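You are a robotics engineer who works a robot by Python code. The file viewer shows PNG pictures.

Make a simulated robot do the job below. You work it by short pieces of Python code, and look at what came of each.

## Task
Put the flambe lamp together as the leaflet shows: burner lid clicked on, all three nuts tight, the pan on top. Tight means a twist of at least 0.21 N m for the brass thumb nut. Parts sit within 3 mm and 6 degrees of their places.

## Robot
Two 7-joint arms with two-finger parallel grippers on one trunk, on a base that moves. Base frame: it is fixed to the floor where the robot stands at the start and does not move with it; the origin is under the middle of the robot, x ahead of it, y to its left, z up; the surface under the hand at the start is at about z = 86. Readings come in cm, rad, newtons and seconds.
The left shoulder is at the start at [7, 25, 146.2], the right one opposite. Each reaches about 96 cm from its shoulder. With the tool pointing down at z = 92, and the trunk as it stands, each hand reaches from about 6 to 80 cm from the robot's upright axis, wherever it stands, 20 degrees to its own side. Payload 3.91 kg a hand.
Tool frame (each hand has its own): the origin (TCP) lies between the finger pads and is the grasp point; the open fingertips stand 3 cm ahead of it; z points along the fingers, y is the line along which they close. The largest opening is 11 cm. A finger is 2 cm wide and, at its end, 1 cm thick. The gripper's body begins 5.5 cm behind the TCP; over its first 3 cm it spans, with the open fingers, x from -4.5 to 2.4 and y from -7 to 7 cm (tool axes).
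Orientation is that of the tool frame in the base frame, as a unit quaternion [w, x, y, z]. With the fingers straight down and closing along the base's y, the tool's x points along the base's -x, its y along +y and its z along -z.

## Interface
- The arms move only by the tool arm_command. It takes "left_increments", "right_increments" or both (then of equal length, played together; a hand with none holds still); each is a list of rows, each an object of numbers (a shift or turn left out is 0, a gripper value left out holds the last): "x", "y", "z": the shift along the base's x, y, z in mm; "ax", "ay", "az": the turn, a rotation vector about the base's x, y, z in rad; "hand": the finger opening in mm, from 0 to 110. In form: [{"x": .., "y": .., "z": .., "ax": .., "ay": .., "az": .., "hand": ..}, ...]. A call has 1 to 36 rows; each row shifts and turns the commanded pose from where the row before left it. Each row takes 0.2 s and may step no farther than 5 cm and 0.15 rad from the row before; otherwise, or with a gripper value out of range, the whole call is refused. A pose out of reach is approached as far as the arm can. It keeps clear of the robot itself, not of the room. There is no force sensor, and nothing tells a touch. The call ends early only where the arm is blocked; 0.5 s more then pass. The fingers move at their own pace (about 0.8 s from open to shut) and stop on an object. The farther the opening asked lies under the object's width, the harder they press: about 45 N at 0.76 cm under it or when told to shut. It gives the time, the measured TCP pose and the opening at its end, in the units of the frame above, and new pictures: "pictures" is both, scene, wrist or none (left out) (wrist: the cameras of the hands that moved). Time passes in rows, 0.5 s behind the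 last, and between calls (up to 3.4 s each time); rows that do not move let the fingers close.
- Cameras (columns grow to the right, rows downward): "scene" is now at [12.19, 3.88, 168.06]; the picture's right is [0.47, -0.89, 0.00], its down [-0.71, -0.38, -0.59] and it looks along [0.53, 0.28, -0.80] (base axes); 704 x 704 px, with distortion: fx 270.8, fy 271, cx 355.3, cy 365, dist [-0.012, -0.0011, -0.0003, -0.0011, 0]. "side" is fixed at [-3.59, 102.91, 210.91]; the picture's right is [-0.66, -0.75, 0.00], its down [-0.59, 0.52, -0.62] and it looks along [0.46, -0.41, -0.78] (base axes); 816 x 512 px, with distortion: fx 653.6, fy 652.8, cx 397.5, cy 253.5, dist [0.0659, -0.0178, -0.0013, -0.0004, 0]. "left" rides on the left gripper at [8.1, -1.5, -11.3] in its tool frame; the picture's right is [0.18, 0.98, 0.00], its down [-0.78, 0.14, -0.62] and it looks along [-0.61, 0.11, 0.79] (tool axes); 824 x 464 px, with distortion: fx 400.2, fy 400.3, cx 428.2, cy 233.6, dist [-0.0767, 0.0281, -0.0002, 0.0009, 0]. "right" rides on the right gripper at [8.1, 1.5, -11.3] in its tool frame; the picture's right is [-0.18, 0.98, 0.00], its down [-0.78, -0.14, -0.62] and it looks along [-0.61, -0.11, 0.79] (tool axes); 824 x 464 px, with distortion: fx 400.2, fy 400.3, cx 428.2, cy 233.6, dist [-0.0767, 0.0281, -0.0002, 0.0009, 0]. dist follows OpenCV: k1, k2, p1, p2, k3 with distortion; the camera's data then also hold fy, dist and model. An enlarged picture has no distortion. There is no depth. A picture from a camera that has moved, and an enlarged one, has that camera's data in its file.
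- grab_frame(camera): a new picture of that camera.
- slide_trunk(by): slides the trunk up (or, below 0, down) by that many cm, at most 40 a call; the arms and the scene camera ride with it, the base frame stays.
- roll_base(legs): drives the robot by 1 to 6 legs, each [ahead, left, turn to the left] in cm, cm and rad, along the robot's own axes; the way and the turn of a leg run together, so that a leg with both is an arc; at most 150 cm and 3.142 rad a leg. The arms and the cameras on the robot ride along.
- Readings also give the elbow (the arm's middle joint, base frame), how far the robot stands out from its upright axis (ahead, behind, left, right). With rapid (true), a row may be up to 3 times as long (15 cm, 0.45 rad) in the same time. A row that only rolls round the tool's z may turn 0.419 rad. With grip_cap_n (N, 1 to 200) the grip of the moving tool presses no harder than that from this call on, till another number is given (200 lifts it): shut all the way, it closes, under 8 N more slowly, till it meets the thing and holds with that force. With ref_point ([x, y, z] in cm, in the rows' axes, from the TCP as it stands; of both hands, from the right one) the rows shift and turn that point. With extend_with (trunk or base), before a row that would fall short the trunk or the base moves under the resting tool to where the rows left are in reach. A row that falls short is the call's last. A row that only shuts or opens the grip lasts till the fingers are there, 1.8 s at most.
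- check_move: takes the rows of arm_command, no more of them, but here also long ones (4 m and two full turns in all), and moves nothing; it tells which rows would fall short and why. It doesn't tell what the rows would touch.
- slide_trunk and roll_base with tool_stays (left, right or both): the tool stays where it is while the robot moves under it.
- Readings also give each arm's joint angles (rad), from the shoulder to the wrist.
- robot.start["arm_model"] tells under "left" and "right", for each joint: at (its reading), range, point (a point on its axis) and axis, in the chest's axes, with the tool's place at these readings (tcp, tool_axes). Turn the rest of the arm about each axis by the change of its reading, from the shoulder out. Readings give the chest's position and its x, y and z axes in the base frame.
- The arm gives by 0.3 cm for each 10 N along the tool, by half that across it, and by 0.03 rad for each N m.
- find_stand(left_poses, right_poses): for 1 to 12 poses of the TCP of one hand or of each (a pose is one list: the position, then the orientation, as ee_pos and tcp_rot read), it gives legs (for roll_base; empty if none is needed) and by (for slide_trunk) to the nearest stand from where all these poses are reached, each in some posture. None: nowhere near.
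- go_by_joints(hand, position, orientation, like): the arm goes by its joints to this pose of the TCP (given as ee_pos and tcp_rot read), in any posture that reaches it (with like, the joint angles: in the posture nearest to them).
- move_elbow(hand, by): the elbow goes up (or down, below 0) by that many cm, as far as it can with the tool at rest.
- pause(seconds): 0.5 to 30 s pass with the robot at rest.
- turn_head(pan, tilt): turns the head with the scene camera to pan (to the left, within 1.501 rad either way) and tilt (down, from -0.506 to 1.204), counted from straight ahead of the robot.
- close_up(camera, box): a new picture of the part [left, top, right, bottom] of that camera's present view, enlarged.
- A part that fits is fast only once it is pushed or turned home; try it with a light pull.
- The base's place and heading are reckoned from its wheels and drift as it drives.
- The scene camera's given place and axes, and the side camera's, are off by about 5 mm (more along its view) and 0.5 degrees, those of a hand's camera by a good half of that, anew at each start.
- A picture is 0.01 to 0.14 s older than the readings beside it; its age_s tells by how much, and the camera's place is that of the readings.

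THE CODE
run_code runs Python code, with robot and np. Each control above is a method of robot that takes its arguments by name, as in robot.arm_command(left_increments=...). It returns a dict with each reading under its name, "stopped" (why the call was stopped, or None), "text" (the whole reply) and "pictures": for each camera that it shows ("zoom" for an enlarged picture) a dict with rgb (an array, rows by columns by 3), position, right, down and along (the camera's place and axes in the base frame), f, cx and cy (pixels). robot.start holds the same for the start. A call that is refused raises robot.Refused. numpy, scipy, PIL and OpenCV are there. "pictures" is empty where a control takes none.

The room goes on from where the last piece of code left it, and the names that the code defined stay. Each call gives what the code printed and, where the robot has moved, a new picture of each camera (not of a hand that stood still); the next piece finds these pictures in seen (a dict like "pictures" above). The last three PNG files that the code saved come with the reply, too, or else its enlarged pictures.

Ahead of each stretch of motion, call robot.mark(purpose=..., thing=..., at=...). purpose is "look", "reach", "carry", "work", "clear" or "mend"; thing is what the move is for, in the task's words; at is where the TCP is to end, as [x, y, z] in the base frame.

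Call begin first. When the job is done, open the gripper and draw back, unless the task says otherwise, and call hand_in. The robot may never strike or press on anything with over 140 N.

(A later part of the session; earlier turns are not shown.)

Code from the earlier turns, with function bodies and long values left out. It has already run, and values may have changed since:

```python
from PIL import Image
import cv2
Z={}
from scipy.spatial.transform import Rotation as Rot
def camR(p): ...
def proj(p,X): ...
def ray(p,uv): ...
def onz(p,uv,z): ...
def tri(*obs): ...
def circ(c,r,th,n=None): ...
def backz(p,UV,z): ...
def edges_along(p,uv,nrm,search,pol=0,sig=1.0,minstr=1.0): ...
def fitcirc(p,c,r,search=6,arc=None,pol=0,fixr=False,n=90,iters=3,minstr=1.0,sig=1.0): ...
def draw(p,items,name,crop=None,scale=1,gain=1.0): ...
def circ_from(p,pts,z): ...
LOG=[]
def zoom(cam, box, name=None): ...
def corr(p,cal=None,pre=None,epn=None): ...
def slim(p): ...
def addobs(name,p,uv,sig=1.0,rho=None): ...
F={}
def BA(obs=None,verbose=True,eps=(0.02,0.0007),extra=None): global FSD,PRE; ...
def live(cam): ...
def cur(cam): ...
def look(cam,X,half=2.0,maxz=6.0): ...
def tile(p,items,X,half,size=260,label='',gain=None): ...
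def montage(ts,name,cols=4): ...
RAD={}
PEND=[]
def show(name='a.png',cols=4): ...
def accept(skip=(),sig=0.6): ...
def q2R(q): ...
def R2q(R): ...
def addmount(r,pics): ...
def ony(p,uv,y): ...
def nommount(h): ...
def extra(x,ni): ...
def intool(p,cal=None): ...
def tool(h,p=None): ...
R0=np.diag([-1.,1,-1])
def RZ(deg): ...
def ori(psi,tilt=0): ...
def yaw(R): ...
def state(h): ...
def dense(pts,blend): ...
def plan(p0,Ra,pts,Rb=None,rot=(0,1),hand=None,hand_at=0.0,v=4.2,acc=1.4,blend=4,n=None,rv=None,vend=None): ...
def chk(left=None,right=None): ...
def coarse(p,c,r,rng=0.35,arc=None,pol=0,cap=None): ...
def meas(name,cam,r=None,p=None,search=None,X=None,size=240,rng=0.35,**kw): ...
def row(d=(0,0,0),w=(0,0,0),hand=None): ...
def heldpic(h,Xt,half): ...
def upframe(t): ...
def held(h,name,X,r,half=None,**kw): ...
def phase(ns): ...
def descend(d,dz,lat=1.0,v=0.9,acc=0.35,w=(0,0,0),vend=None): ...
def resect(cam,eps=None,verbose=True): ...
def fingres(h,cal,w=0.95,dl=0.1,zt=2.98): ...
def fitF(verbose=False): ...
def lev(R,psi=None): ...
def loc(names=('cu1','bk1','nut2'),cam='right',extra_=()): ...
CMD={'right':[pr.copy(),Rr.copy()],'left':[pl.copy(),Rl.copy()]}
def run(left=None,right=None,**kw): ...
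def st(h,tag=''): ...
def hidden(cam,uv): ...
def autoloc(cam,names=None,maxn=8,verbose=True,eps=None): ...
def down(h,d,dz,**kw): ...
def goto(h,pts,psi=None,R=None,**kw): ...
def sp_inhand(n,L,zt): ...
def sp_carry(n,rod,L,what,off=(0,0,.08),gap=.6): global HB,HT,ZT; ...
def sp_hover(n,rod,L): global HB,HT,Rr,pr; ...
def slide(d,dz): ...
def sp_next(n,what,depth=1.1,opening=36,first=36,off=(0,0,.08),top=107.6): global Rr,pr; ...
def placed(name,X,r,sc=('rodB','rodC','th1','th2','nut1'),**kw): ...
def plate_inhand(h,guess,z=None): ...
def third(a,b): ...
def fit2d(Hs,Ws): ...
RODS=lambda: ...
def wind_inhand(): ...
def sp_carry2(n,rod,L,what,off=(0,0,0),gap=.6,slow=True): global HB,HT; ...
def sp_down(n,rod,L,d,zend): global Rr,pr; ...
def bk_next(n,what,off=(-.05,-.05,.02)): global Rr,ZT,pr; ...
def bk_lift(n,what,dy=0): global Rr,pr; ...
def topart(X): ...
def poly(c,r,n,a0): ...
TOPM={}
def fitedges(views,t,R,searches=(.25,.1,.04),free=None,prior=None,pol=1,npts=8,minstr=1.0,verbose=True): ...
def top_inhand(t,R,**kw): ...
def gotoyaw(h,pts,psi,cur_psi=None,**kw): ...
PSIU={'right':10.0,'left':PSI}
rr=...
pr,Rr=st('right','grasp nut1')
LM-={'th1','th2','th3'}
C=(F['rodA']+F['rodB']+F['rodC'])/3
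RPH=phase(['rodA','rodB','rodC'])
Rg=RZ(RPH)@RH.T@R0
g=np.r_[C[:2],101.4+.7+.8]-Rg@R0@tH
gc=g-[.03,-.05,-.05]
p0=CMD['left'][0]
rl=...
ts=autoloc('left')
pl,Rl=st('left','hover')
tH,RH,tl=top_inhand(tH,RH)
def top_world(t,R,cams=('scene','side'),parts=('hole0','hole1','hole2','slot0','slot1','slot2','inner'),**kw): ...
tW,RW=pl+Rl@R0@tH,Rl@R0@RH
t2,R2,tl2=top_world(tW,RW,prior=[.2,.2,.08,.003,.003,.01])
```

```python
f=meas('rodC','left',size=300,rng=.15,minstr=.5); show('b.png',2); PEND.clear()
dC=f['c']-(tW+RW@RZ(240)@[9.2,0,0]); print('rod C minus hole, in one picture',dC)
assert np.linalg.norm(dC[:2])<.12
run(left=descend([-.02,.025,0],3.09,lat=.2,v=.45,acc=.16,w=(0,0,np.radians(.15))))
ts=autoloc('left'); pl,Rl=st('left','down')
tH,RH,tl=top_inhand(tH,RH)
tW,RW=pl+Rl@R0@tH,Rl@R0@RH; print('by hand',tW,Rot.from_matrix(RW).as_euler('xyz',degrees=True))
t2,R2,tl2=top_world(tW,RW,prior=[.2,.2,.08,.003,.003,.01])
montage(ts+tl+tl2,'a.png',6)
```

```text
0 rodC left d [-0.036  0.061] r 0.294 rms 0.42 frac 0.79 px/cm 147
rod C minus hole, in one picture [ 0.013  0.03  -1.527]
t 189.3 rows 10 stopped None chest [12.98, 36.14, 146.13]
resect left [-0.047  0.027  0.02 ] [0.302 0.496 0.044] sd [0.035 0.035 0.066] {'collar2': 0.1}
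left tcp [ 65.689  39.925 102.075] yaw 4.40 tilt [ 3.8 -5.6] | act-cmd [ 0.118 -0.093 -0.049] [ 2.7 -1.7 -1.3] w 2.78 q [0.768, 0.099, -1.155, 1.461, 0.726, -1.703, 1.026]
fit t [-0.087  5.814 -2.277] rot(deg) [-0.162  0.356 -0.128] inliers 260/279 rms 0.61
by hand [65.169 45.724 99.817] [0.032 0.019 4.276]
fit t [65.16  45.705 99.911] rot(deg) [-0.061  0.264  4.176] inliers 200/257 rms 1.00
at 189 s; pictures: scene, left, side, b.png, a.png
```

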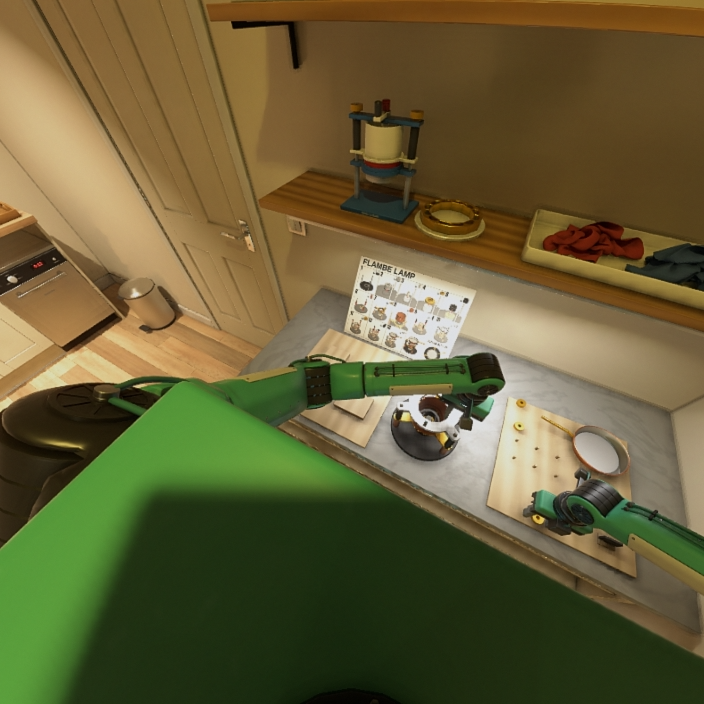

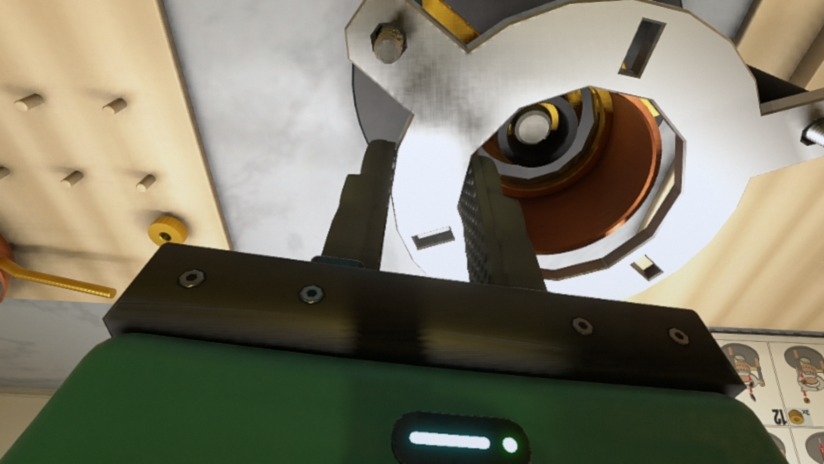

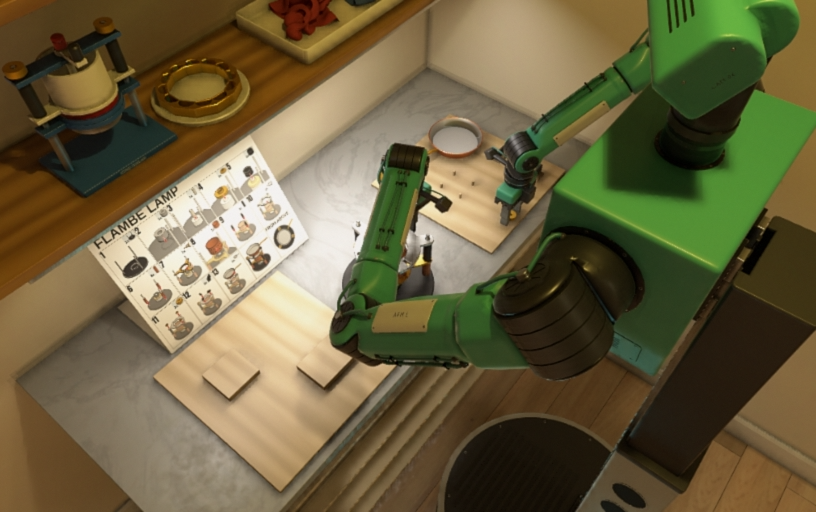

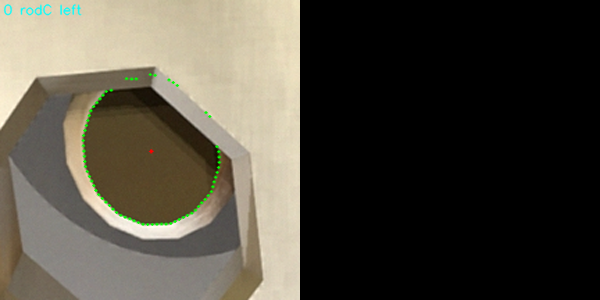

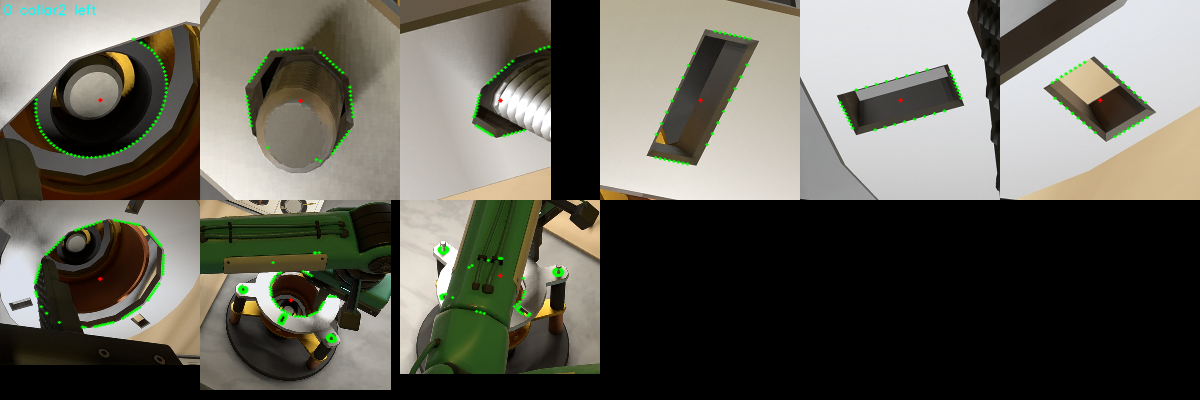

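```python
pr,Rr=tool('right'); ZN=F['nut1'][2]-pr[2]
f=held('right','nut',[0,0,ZN],1.4,size=300,minstr=.4); fb=held('right','nutbot',[0,0,ZN-1.5],1.4,arc=[(-70,70)],size=300,fixr=True); ts=[t for _,_,t in PEND]; PEND.clear()
p0=CMD['left'][0]; gl=np.array([49.,84.,108.])
rl=[row(hand=42),row(),row()]+goto('left',[[p0[0],p0[1],109],gl],0,rot=(.3,1),blend=[2.8]); PSIU['left']=0
dd=Rr@R0@np.array([f['c'][0],f['c'][1],0])*.7
rr=[row()]*(len(rl)-7)+[row(dd),row(hand=0)]+[row()]*5
robot.mark(purpose="clear",thing="top ring (left hand); the right grips the first thumb nut",at=gl.tolist())
run(rl,rr,grip_cap_n=25); LM.discard('nut1')
pr,Rr=st('right','closed')
def nut_inhand(z=None):
    f=held('right','nut',[0,0,ZN if z is None else z],1.4,arc=[(-65,65),(115,245)],size=300,minstr=.4); t=[t for _,_,t in PEND]; PEND.clear(); return f,t
f,t2=nut_inhand(); HN=f['c'].copy()
TT,TR,tl=top_world(t2_ if False else np.array([65.16,45.71,99.85]),RZ(4.2),prior=[.2,.2,.1,.003,.003,.01])
montage(ts+t2+[cv2.resize(t,(300,300)) for t in tl],'a.png',5)
Z['nut_in']=look('right',pr+[0,0,ZN],2); Image.fromarray(Z['nut_in']['rgb']).save('b.png')
```

```text
0 nut right d [-0.015 -0.08 ] r 1.391 rms 0.72 frac 0.79 px/cm 96
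    at given z [-0.015 -0.08  -1.826]  by radius [ 0.039 -0.091 -1.914]
1 nutbot right d [ 0.225 -0.115] r 1.400 rms 0.56 frac 0.62 px/cm 95
    at given z [ 0.225 -0.115 -3.326]  by radius [ 0.225 -0.115 -3.326]
t 193.9 rows 19 stopped None chest [12.83, 36.25, 146.15]
right tcp [60.074  9.448 90.078] yaw -169.99 tilt [-2.3  4.5] | act-cmd [-0.047 -0.106 -0.046] [-2.3  4.5  0.2] w 2.64 q [0.895, 1.019, -1.749, 1.775, 0.979, -0.953, -2.155]
0 nut right d [ 0.013 -0.007] r 1.385 rms 0.72 frac 0.80 px/cm 96
    at given z [ 0.013 -0.007 -1.826]  by radius [ 0.103 -0.023 -1.972]
fit t [65.189 45.68  99.828] rot(deg) [0.016 0.002 4.255] inliers 349/379 rms 0.93
at 194 s; pictures: scene, right, left, side, a.png, b.png
```

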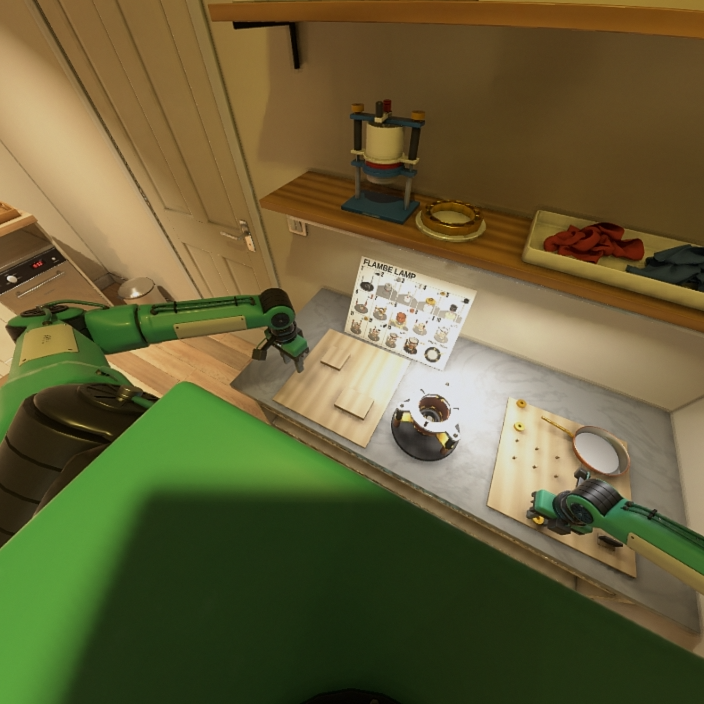

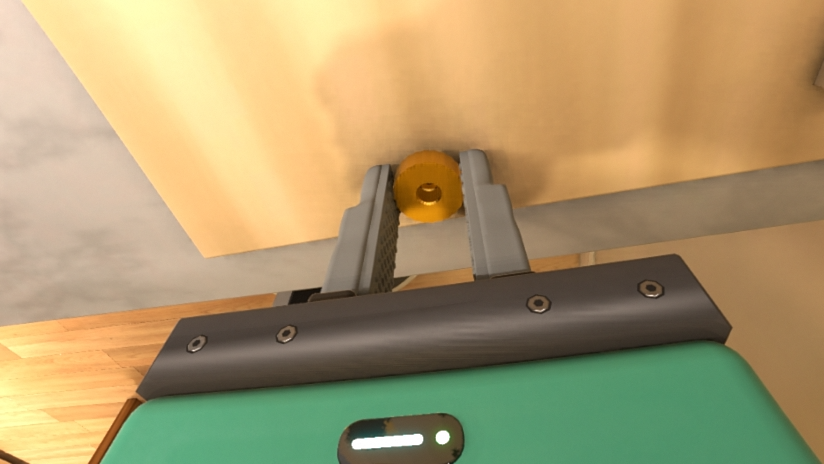

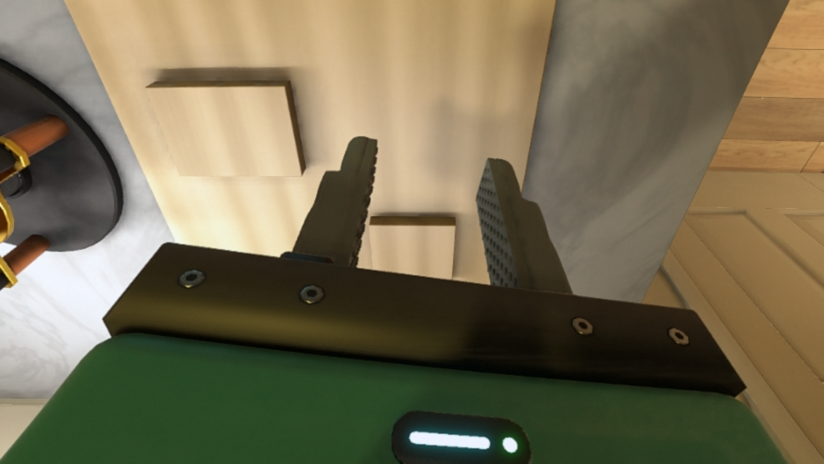

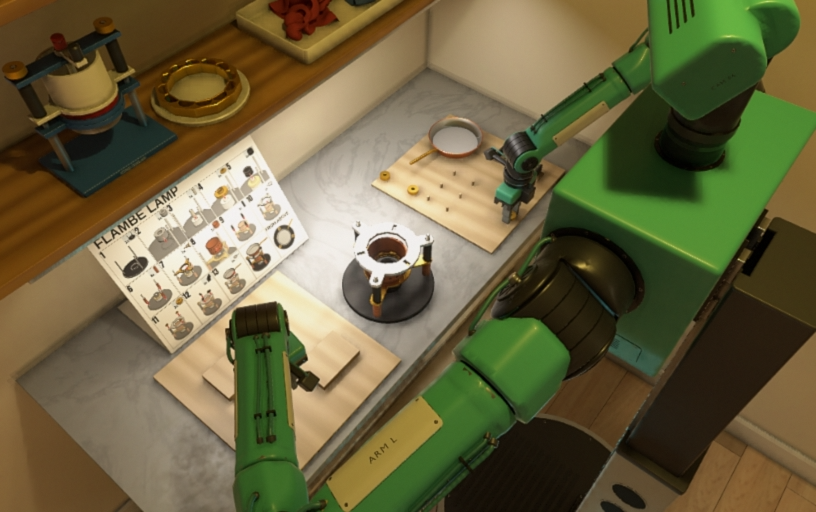

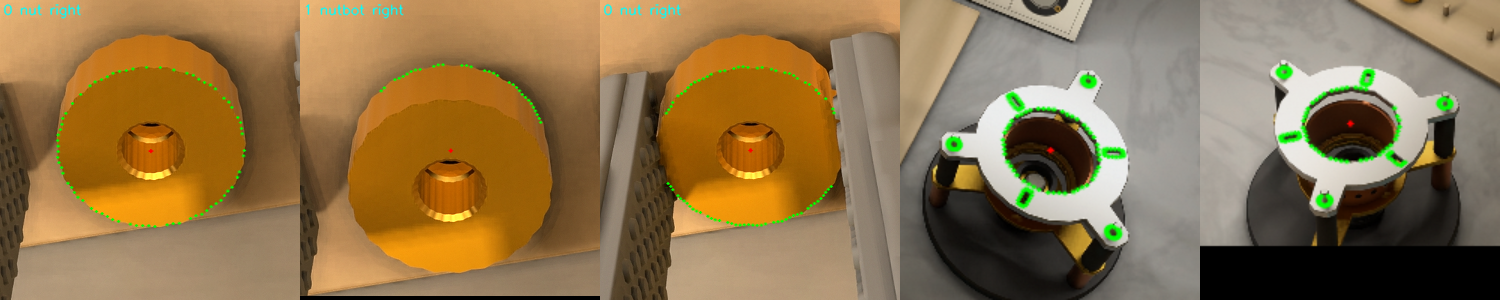

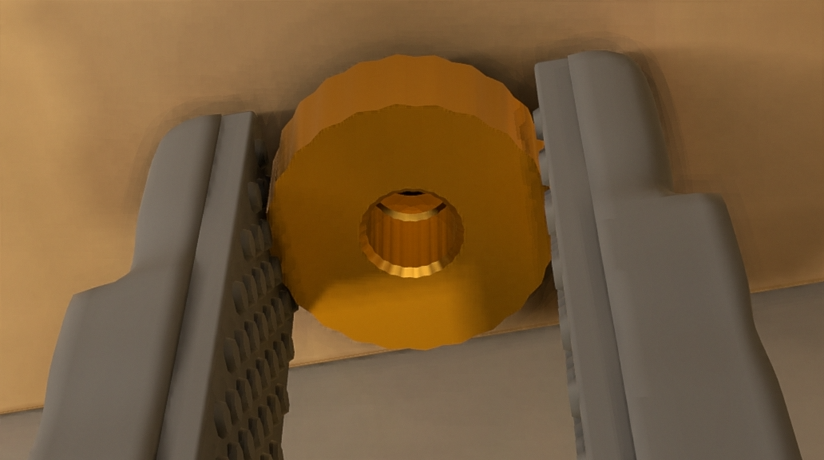

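```python
p=corr(Z['hole240']); print([RZ(-240)@topart(onz(p,uv,89.132)) for uv in[(312,8),(212,161),(229,302),(400,450),(470,2),(791,280)]])
HN=np.array([.07,-.015,-1.93]); ZN=-1.93
psi=232; g=F['rodC']+[0,0,.55+1.5]-ori(psi)@R0@HN; gc=g-[-.04,-.03,.03]; p0=CMD['right'][0]
rr=gotoyaw('right',[[p0[0],p0[1],107.5],[gc[0],gc[1],107.5],gc],psi,rot=(.15,.8),blend=[9,1.9],vend=(1.5,1.0))
chk(right=rr)
robot.mark(purpose="carry",thing="first brass thumb nut onto its rod",at=g.tolist())
run(right=rr); pr,Rr=st('right','hover C'); print(g)
f,t2=nut_inhand()
p=look('side',F['rodC']+[0,0,1],3); Image.fromarray(p['rgb']).save('a.png')
p=look('right',F['rodC']+[0,0,.5],2.5); Image.fromarray(p['rgb']).save('b.png')
```

```text
[array([10.415, -0.568,  0.   ]), array([10.418,  0.563,  0.   ]), array([9.857, 1.222, 0.   ]), array([8.386, 1.272, 0.   ]), array([ 9.688, -1.23 ,  0.   ]), array([ 7.056, -1.348,  0.   ])]
15 every row is in reach
t 198.0 rows 15 stopped None chest [12.97, 36.42, 146.0]
right tcp [ 60.95   37.513 105.371] yaw -127.76 tilt [-5.8  6.3] | act-cmd [-0.248 -0.018  0.023] [-5.7  6.3  4.3] w 0.01 q [1.182, 0.506, -1.688, 1.859, 1.152, -1.389, -2.464]
[ 61.158  37.501 105.378]
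0 nut right d [-0.291  0.076] r 1.393 rms 0.67 frac 0.27 px/cm 96
    at given z [-0.291  0.076 -1.93 ]  by radius [-0.253  0.069 -1.994]
at 198 s; pictures: scene, right, side, a.png, b.png
```

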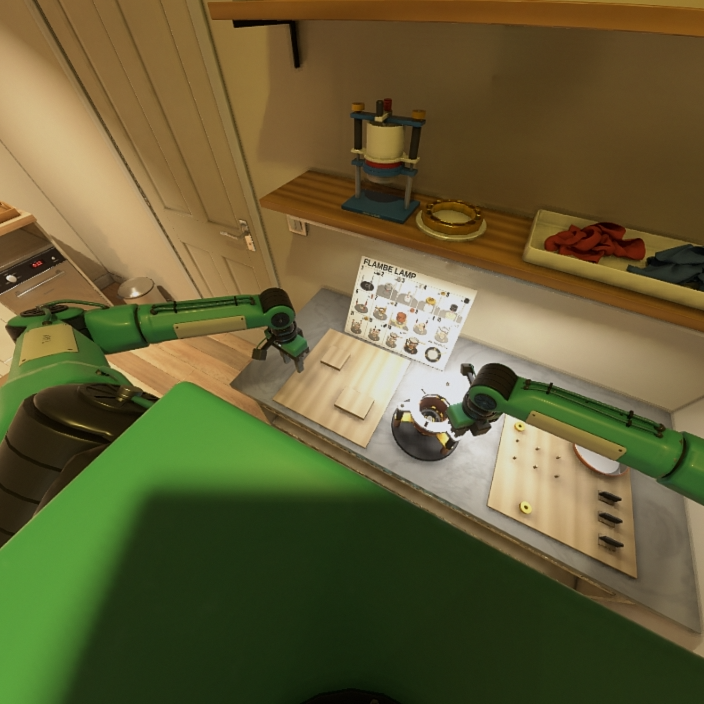

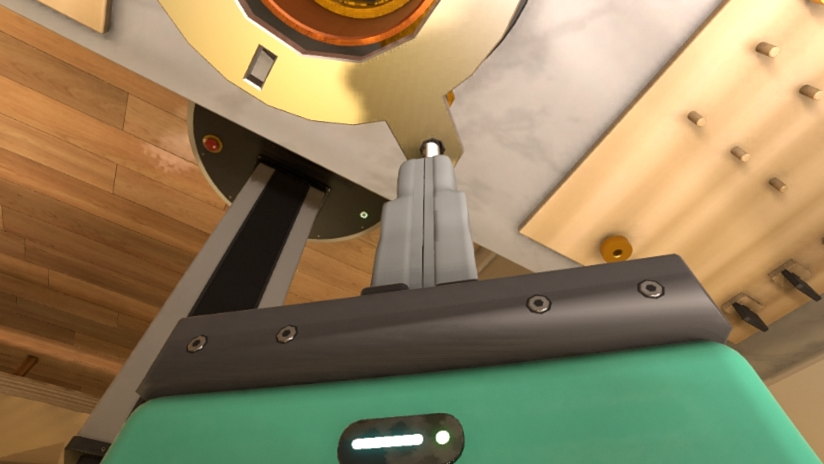

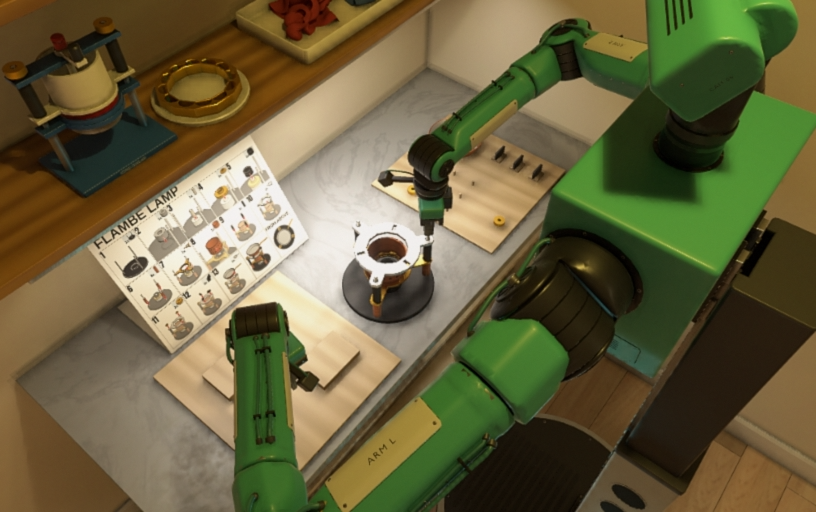

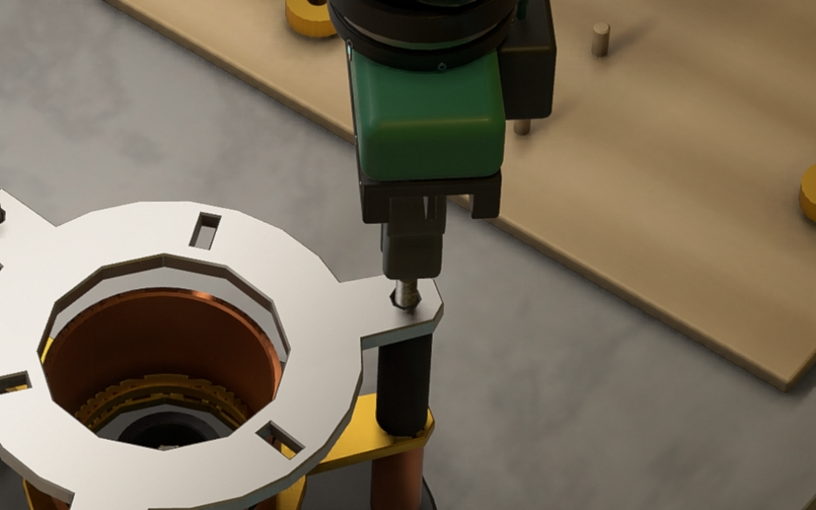

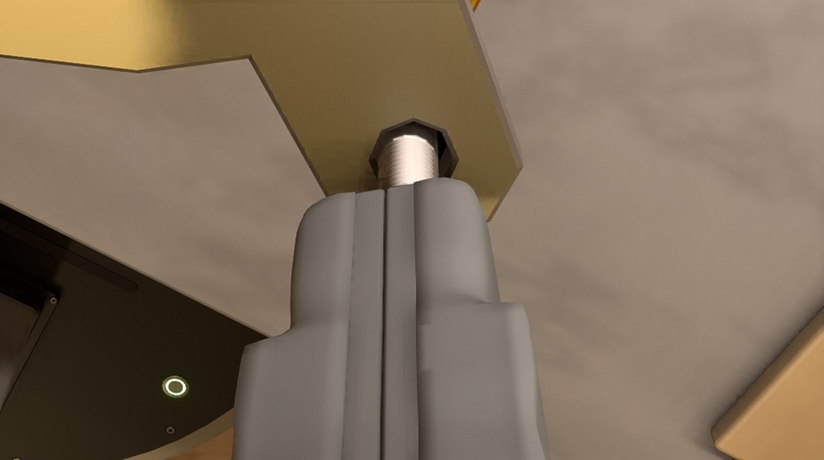

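```python
X=tri((corr(cur('scene')),(525,507)),(corr(cur('side')),(499,220)))[0]; print(X); X[2]=88.225
fs=[meas('nut1',c,X=X,size=400,rng=.6) for c in('side','scene','right')]
print(tri(*[(f['p'],f['uv']) for f in fs[:2]])); show('a.png',3); PEND.clear()
p=look('right',X,2); Image.fromarray(p['rgb']).save('b.png')
for l in LOG[-3:]: print(l['time'],l['right_gripper_width'])
```

```text
[60.463 13.315 88.551]
0 nut1 side d [ 0.194 -0.331] r 1.392 rms 0.14 frac 0.99 px/cm 23
1 nut1 scene d [ 0.211 -0.343] r 1.402 rms 0.10 frac 1.00 px/cm 17
2 nut1 right d [ 0.28  -0.401] r 1.401 rms 0.47 frac 0.83 px/cm 55
(array([60.679, 12.962, 88.197]), [0.01, 0.01])
189.3 4.45
193.9 2.64
198.0 0.01
at 198 s; pictures: a.png, b.png
```

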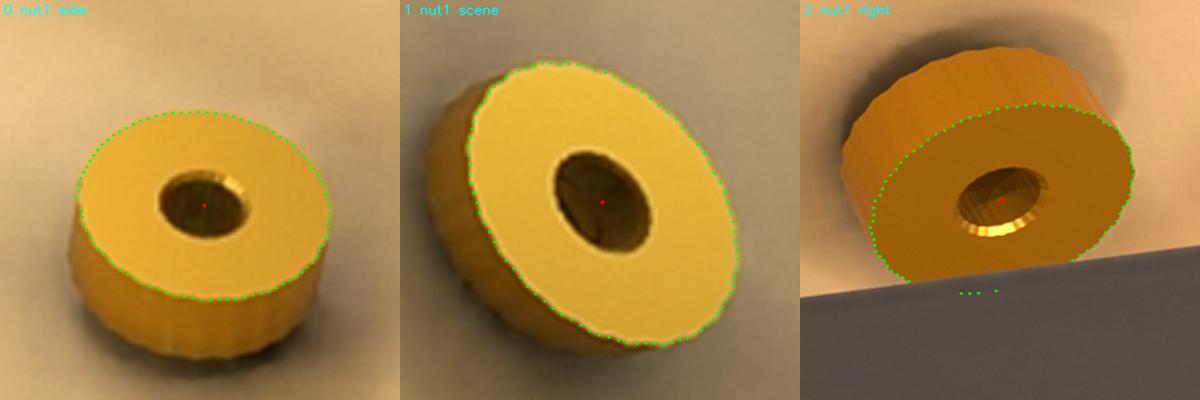

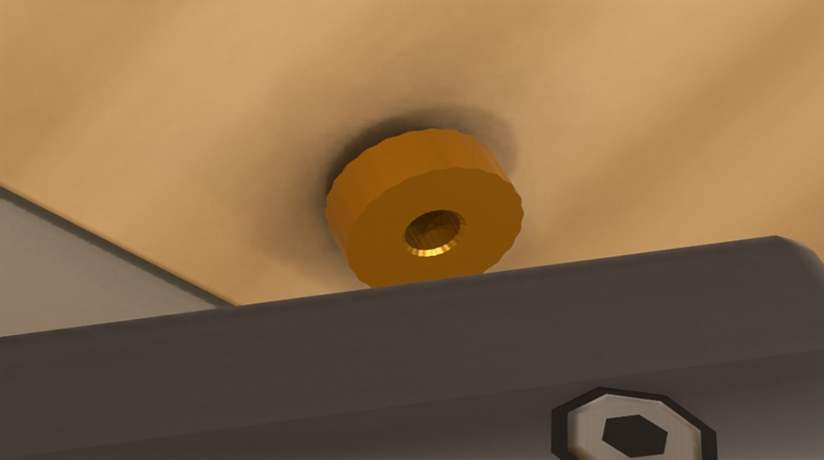

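```python
for k in ['nut1','nut2','nut3','rodA','rodB','rodC','pan']: print(k,F[k],RAD.get(k))
for c in ['scene','side','right']:
    Image.fromarray(cur(c)['rgb']).save(f'v_{c}.png')
```

```text
nut1 [60.12   9.496 88.224] 1.4
nut2 [82.888 21.928 88.225] 1.4
nut3 [91.663 24.056 88.225] 1.4
rodA [ 74.276  46.406 101.397] 0.297
rodB [ 59.927  53.344 101.398] 0.297
rodC [ 61.103  37.455 101.398] 0.297
pan [89.128  0.439 89.62 ] 7.5
at 198 s; pictures: v_scene.png, v_side.png, v_right.png
```

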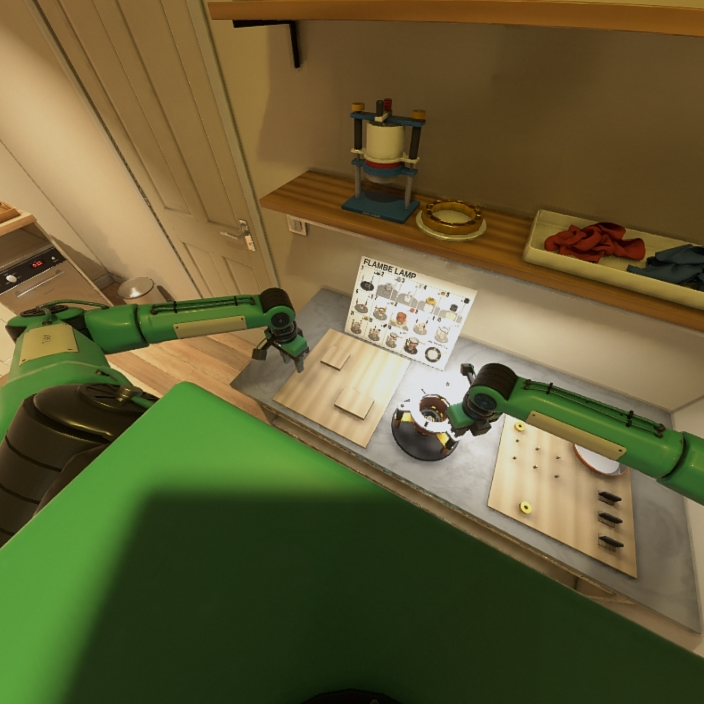

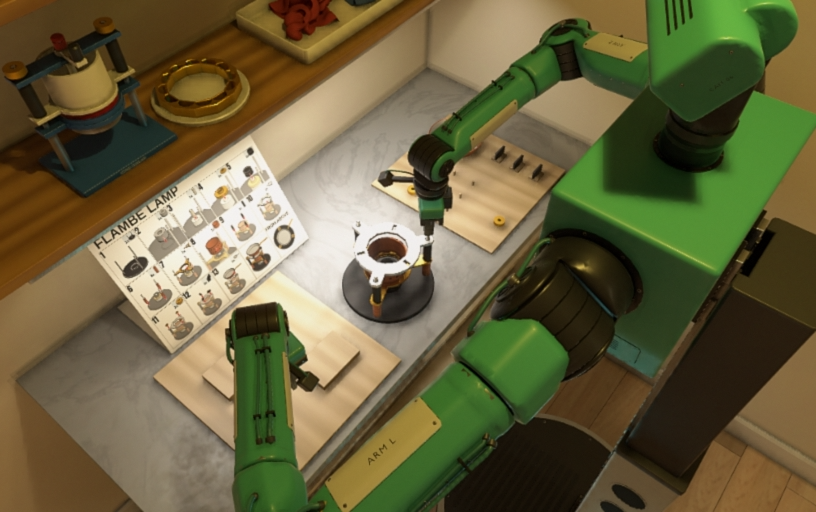

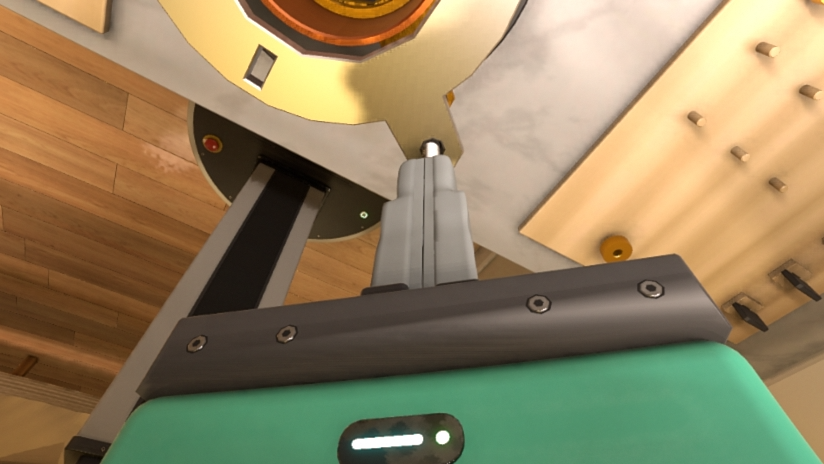

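```python
PEND.clear()
X=np.array([60.68,12.96,88.22])
fs=[meas('nut1',c,r=1.4,X=X,size=400) for c in('side','scene','right')]
f2=[meas('nut2',c,r=1.4,size=400) for c in('side','scene','right')]
show('a.png',3); PEND.clear()
print(tri(*[(f['p'],f['uv']) for f in fs[:2]]))
print(ZN)
print(LOG[-3:] if len(str(LOG[-3:]))<3000 else len(LOG))
```

```text
0 nut1 side d [-0.015  0.023] r 1.392 rms 0.13 frac 0.99 px/cm 24
1 nut1 scene d [0.004 0.021] r 1.402 rms 0.09 frac 1.00 px/cm 17
2 nut1 right d [ 0.062 -0.049] r 1.400 rms 0.47 frac 0.86 px/cm 54
3 nut2 side d [0.002 0.015] r 1.388 rms 0.31 frac 0.66 px/cm 23
4 nut2 scene d [ 0.022 -0.022] r 1.396 rms 0.17 frac 0.99 px/cm 16
5 nut2 right no fit
(array([60.677, 12.979, 88.215]), [0.01, 0.01])
-1.93
60
at 198 s; pictures: a.png
```

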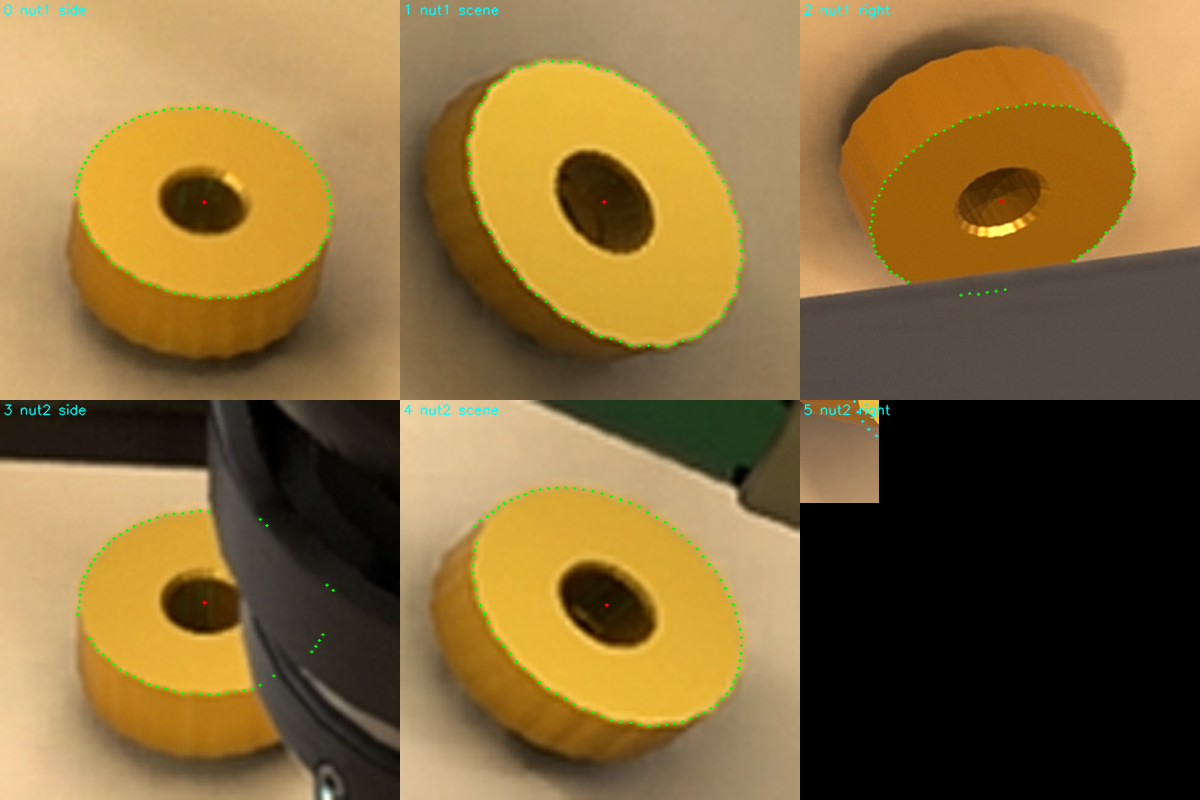

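```python
F['nut1']=np.array([60.68,12.975,88.22])
N=F['nut1']
robot.mark(purpose='mend',thing='brass thumb nut that fell',at=[60.68,12.98,90.0])
rows=gotoyaw('right',[[61.0,31,106],[N[0]+.1,N[1]+.05,101],[N[0]+.1,N[1]+.05,92.5]],212,blend=6,hand=44,hand_at=0.08,vend=(1.5,1.0),rot=(0,.8))
r=chk(right=rows)
run(right=rows,grip_cap_n=200)
p,R=st('right','nut1 hover')
PEND.clear()
Xh=R0@R.T@(N-p)
print('expected in hand',Xh)
f=held('right','nut',Xh,1.4,size=400); show('a.png',1); PEND.clear()
```

```text
12 every row is in reach
t 201.3 rows 12 stopped None chest [12.85, 36.44, 146.11]
right tcp [60.747 12.937 92.516] yaw -147.76 tilt [-1.6  2.7] | act-cmd [-0.033 -0.088  0.016] [-1.5  2.7  4.3] w 4.42 q [0.97, 0.977, -1.778, 1.82, 0.995, -1.012, -2.478]
expected in hand [ 0.024 -0.067 -4.297]
0 nut right d [ 0.132 -0.045] r 1.400 rms 0.73 frac 0.84 px/cm 94
    at given z [ 0.155 -0.112 -4.297]  by radius [ 0.157 -0.113 -4.3  ]
at 201 s; pictures: scene, right, side, a.png
```

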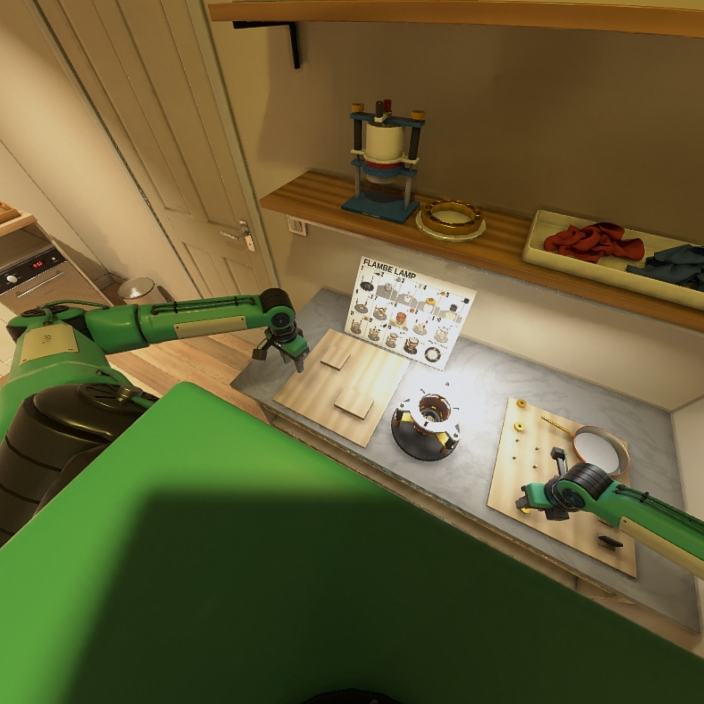

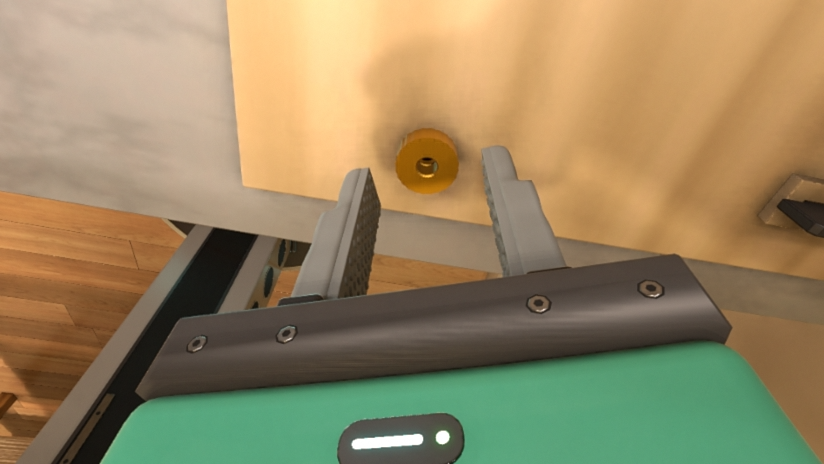

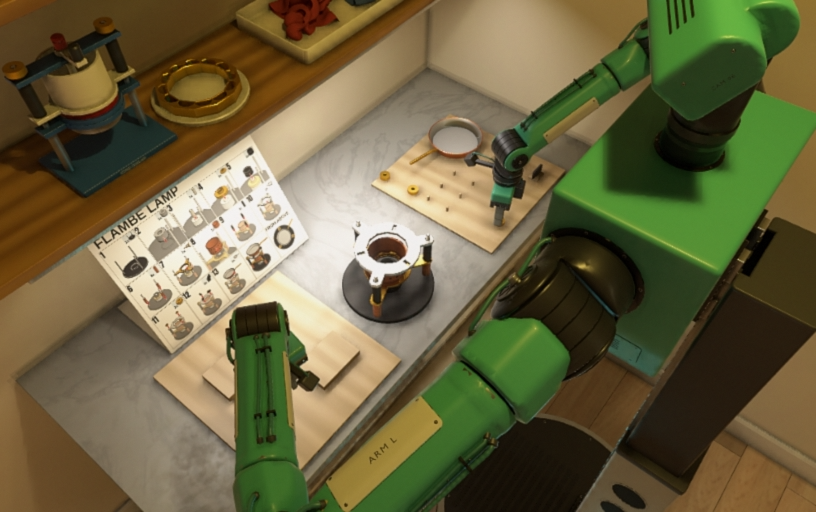

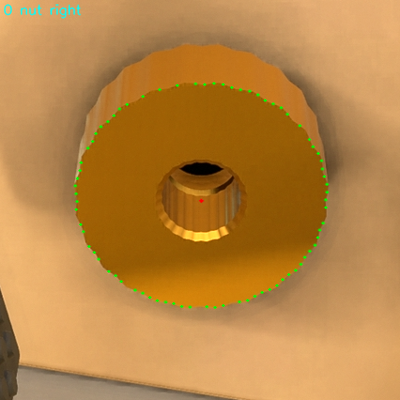

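```python
Z['pan_s1']=look('side',[88.8,5,89.6],14); Z['pan_c1']=look('scene',[88.8,5,89.6],14)
d=R@R0@np.array([0.155,-0.112,0])
rows=descend(d,2.47,lat=1.2)+[row(),row(hand=0)]
run(right=rows,grip_cap_n=200)
p,R=st('right','nut1 grip')
ZN=-1.83
f,t=nut_inhand(); montage(t,'a.png',1)
```

```text
t 203.4 rows 8 stopped None chest [12.85, 36.44, 146.11]
right tcp [60.56  13.142 89.956] yaw -147.85 tilt [-3.1  4.7] | act-cmd [-0.029  0.105 -0.074] [-3.1  4.7  2.7] w 2.66 q [0.935, 0.946, -1.785, 1.766, 0.976, -0.976, -2.48]
0 nut right d [ 0.036 -0.023] r 1.399 rms 0.67 frac 0.75 px/cm 96
    at given z [ 0.036 -0.023 -1.83 ]  by radius [ 0.044 -0.024 -1.843]
at 203 s; pictures: scene, right, side, a.png
```

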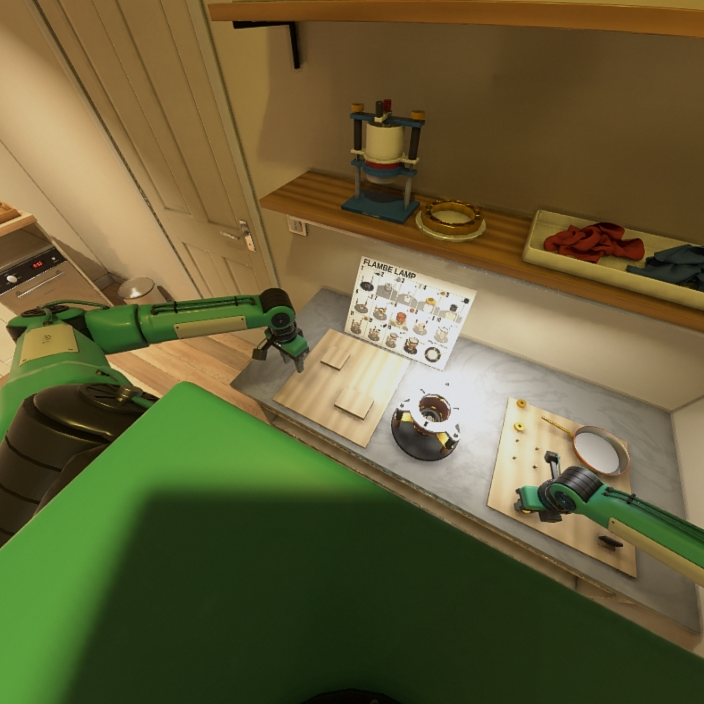

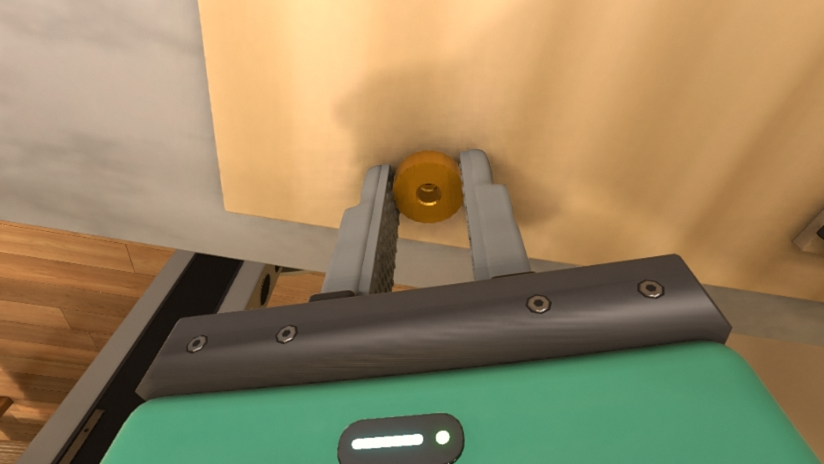

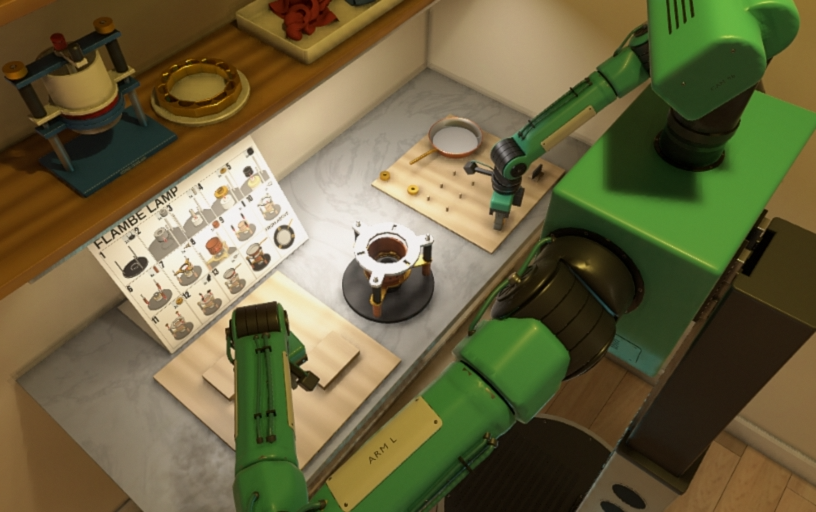

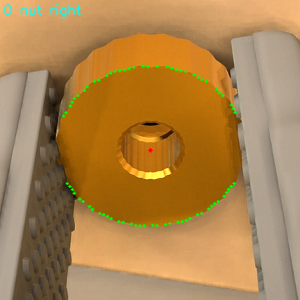

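```python
robot.mark(purpose='carry',thing='brass thumb nut',at=[61.1,37.45,103.2])
rows=plan(np.zeros(3),np.eye(3),[[0,0,2.2]],v=1.5,acc=0.7)
run(right=rows)
p,R=st('right','nut1 lifted')
f,t=nut_inhand(); montage(t,'a.png',1)
```

```text
t 204.6 rows 4 stopped None chest [12.85, 36.44, 146.11]
right tcp [60.543 12.942 92.314] yaw -147.79 tilt [-2.5  4.7] | act-cmd [-0.046 -0.095  0.084] [-2.5  4.7  3.7] w 2.66 q [0.962, 0.977, -1.775, 1.82, 0.991, -1.012, -2.478]
0 nut right d [ 0.036 -0.022] r 1.399 rms 0.70 frac 0.79 px/cm 96
    at given z [ 0.036 -0.022 -1.83 ]  by radius [ 0.043 -0.023 -1.841]
at 205 s; pictures: scene, right, side, a.png
```

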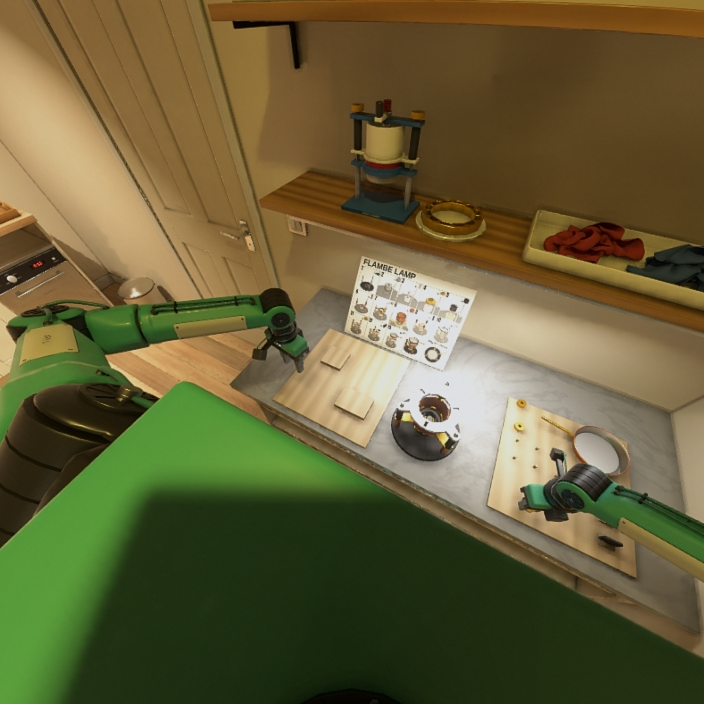

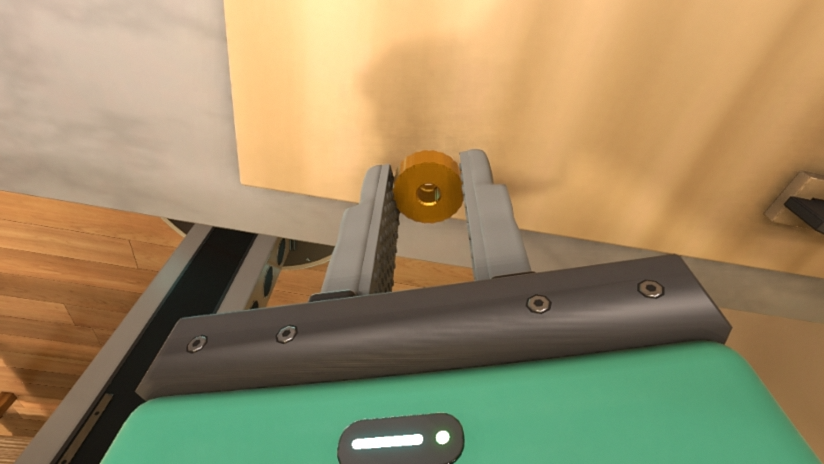

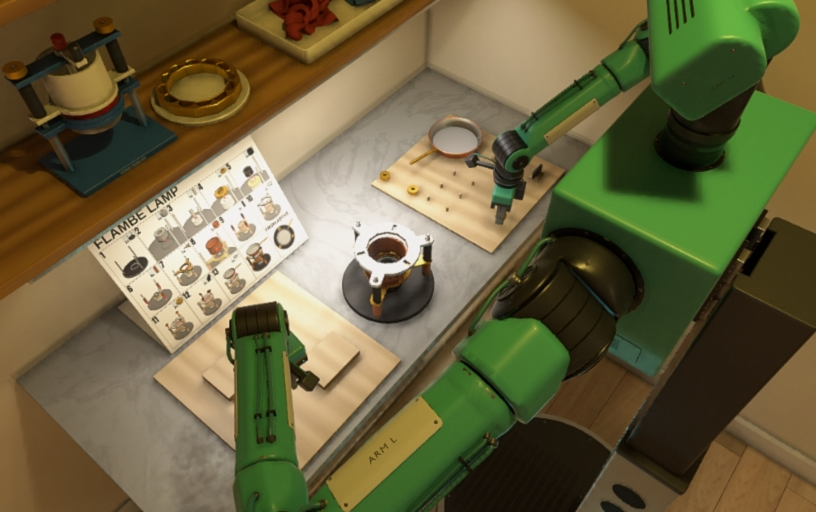

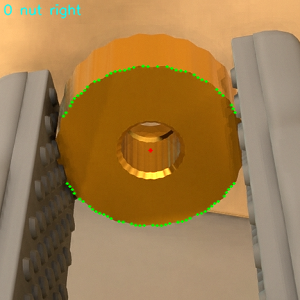

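```python
C=F['rodC']
rows=gotoyaw('right',[[60.7,15,103],[61.1,28,106.6],[C[0]+.2,C[1]+.03,106.6],[C[0]+.2,C[1]+.03,105.3]],248,blend=5,v=3.2,acc=0.9,vend=(1.2,0.8),rot=(0.05,.85))
P=CMD['right'][0]+np.cumsum([[q['x'],q['y'],q['z']] for q in rows],0)/10; print(P)
r=chk(right=rows)
run(right=rows)
p,R=st('right','nut1 over C')
f,t=nut_inhand(); montage(t,'a.png',1)
```

```text
[[ 60.594  13.123  92.702]
 [ 60.608  13.363  94.02 ]
 [ 60.63   13.758  96.186]
 [ 60.662  14.352  99.11 ]
 [ 60.717  15.78  101.869]
 [ 60.799  18.248 103.753]
 [ 60.891  21.217 104.722]
 [ 60.984  24.237 105.54 ]
 [ 61.07   27.302 106.163]
 [ 61.149  30.409 106.517]
 [ 61.215  33.368 106.593]
 [ 61.261  35.525 106.466]
 [ 61.288  36.795 106.199]
 [ 61.301  37.427 105.759]
 [ 61.303  37.485 105.3  ]]
15 every row is in reach
t 208.5 rows 15 stopped None chest [12.9, 36.49, 146.12]
right tcp [ 61.17   37.422 105.386] yaw -112.10 tilt [-3.7 -0.2] | act-cmd [-0.133 -0.062  0.086] [-3.6 -0.2 -1.7] w 2.66 q [1.203, 0.503, -1.717, 1.855, 1.159, -1.365, -2.733]
0 nut right d [ 0.035 -0.023] r 1.400 rms 0.69 frac 0.74 px/cm 96
    at given z [ 0.035 -0.023 -1.83 ]  by radius [ 0.034 -0.023 -1.828]
at 209 s; pictures: scene, right, side, a.png
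```

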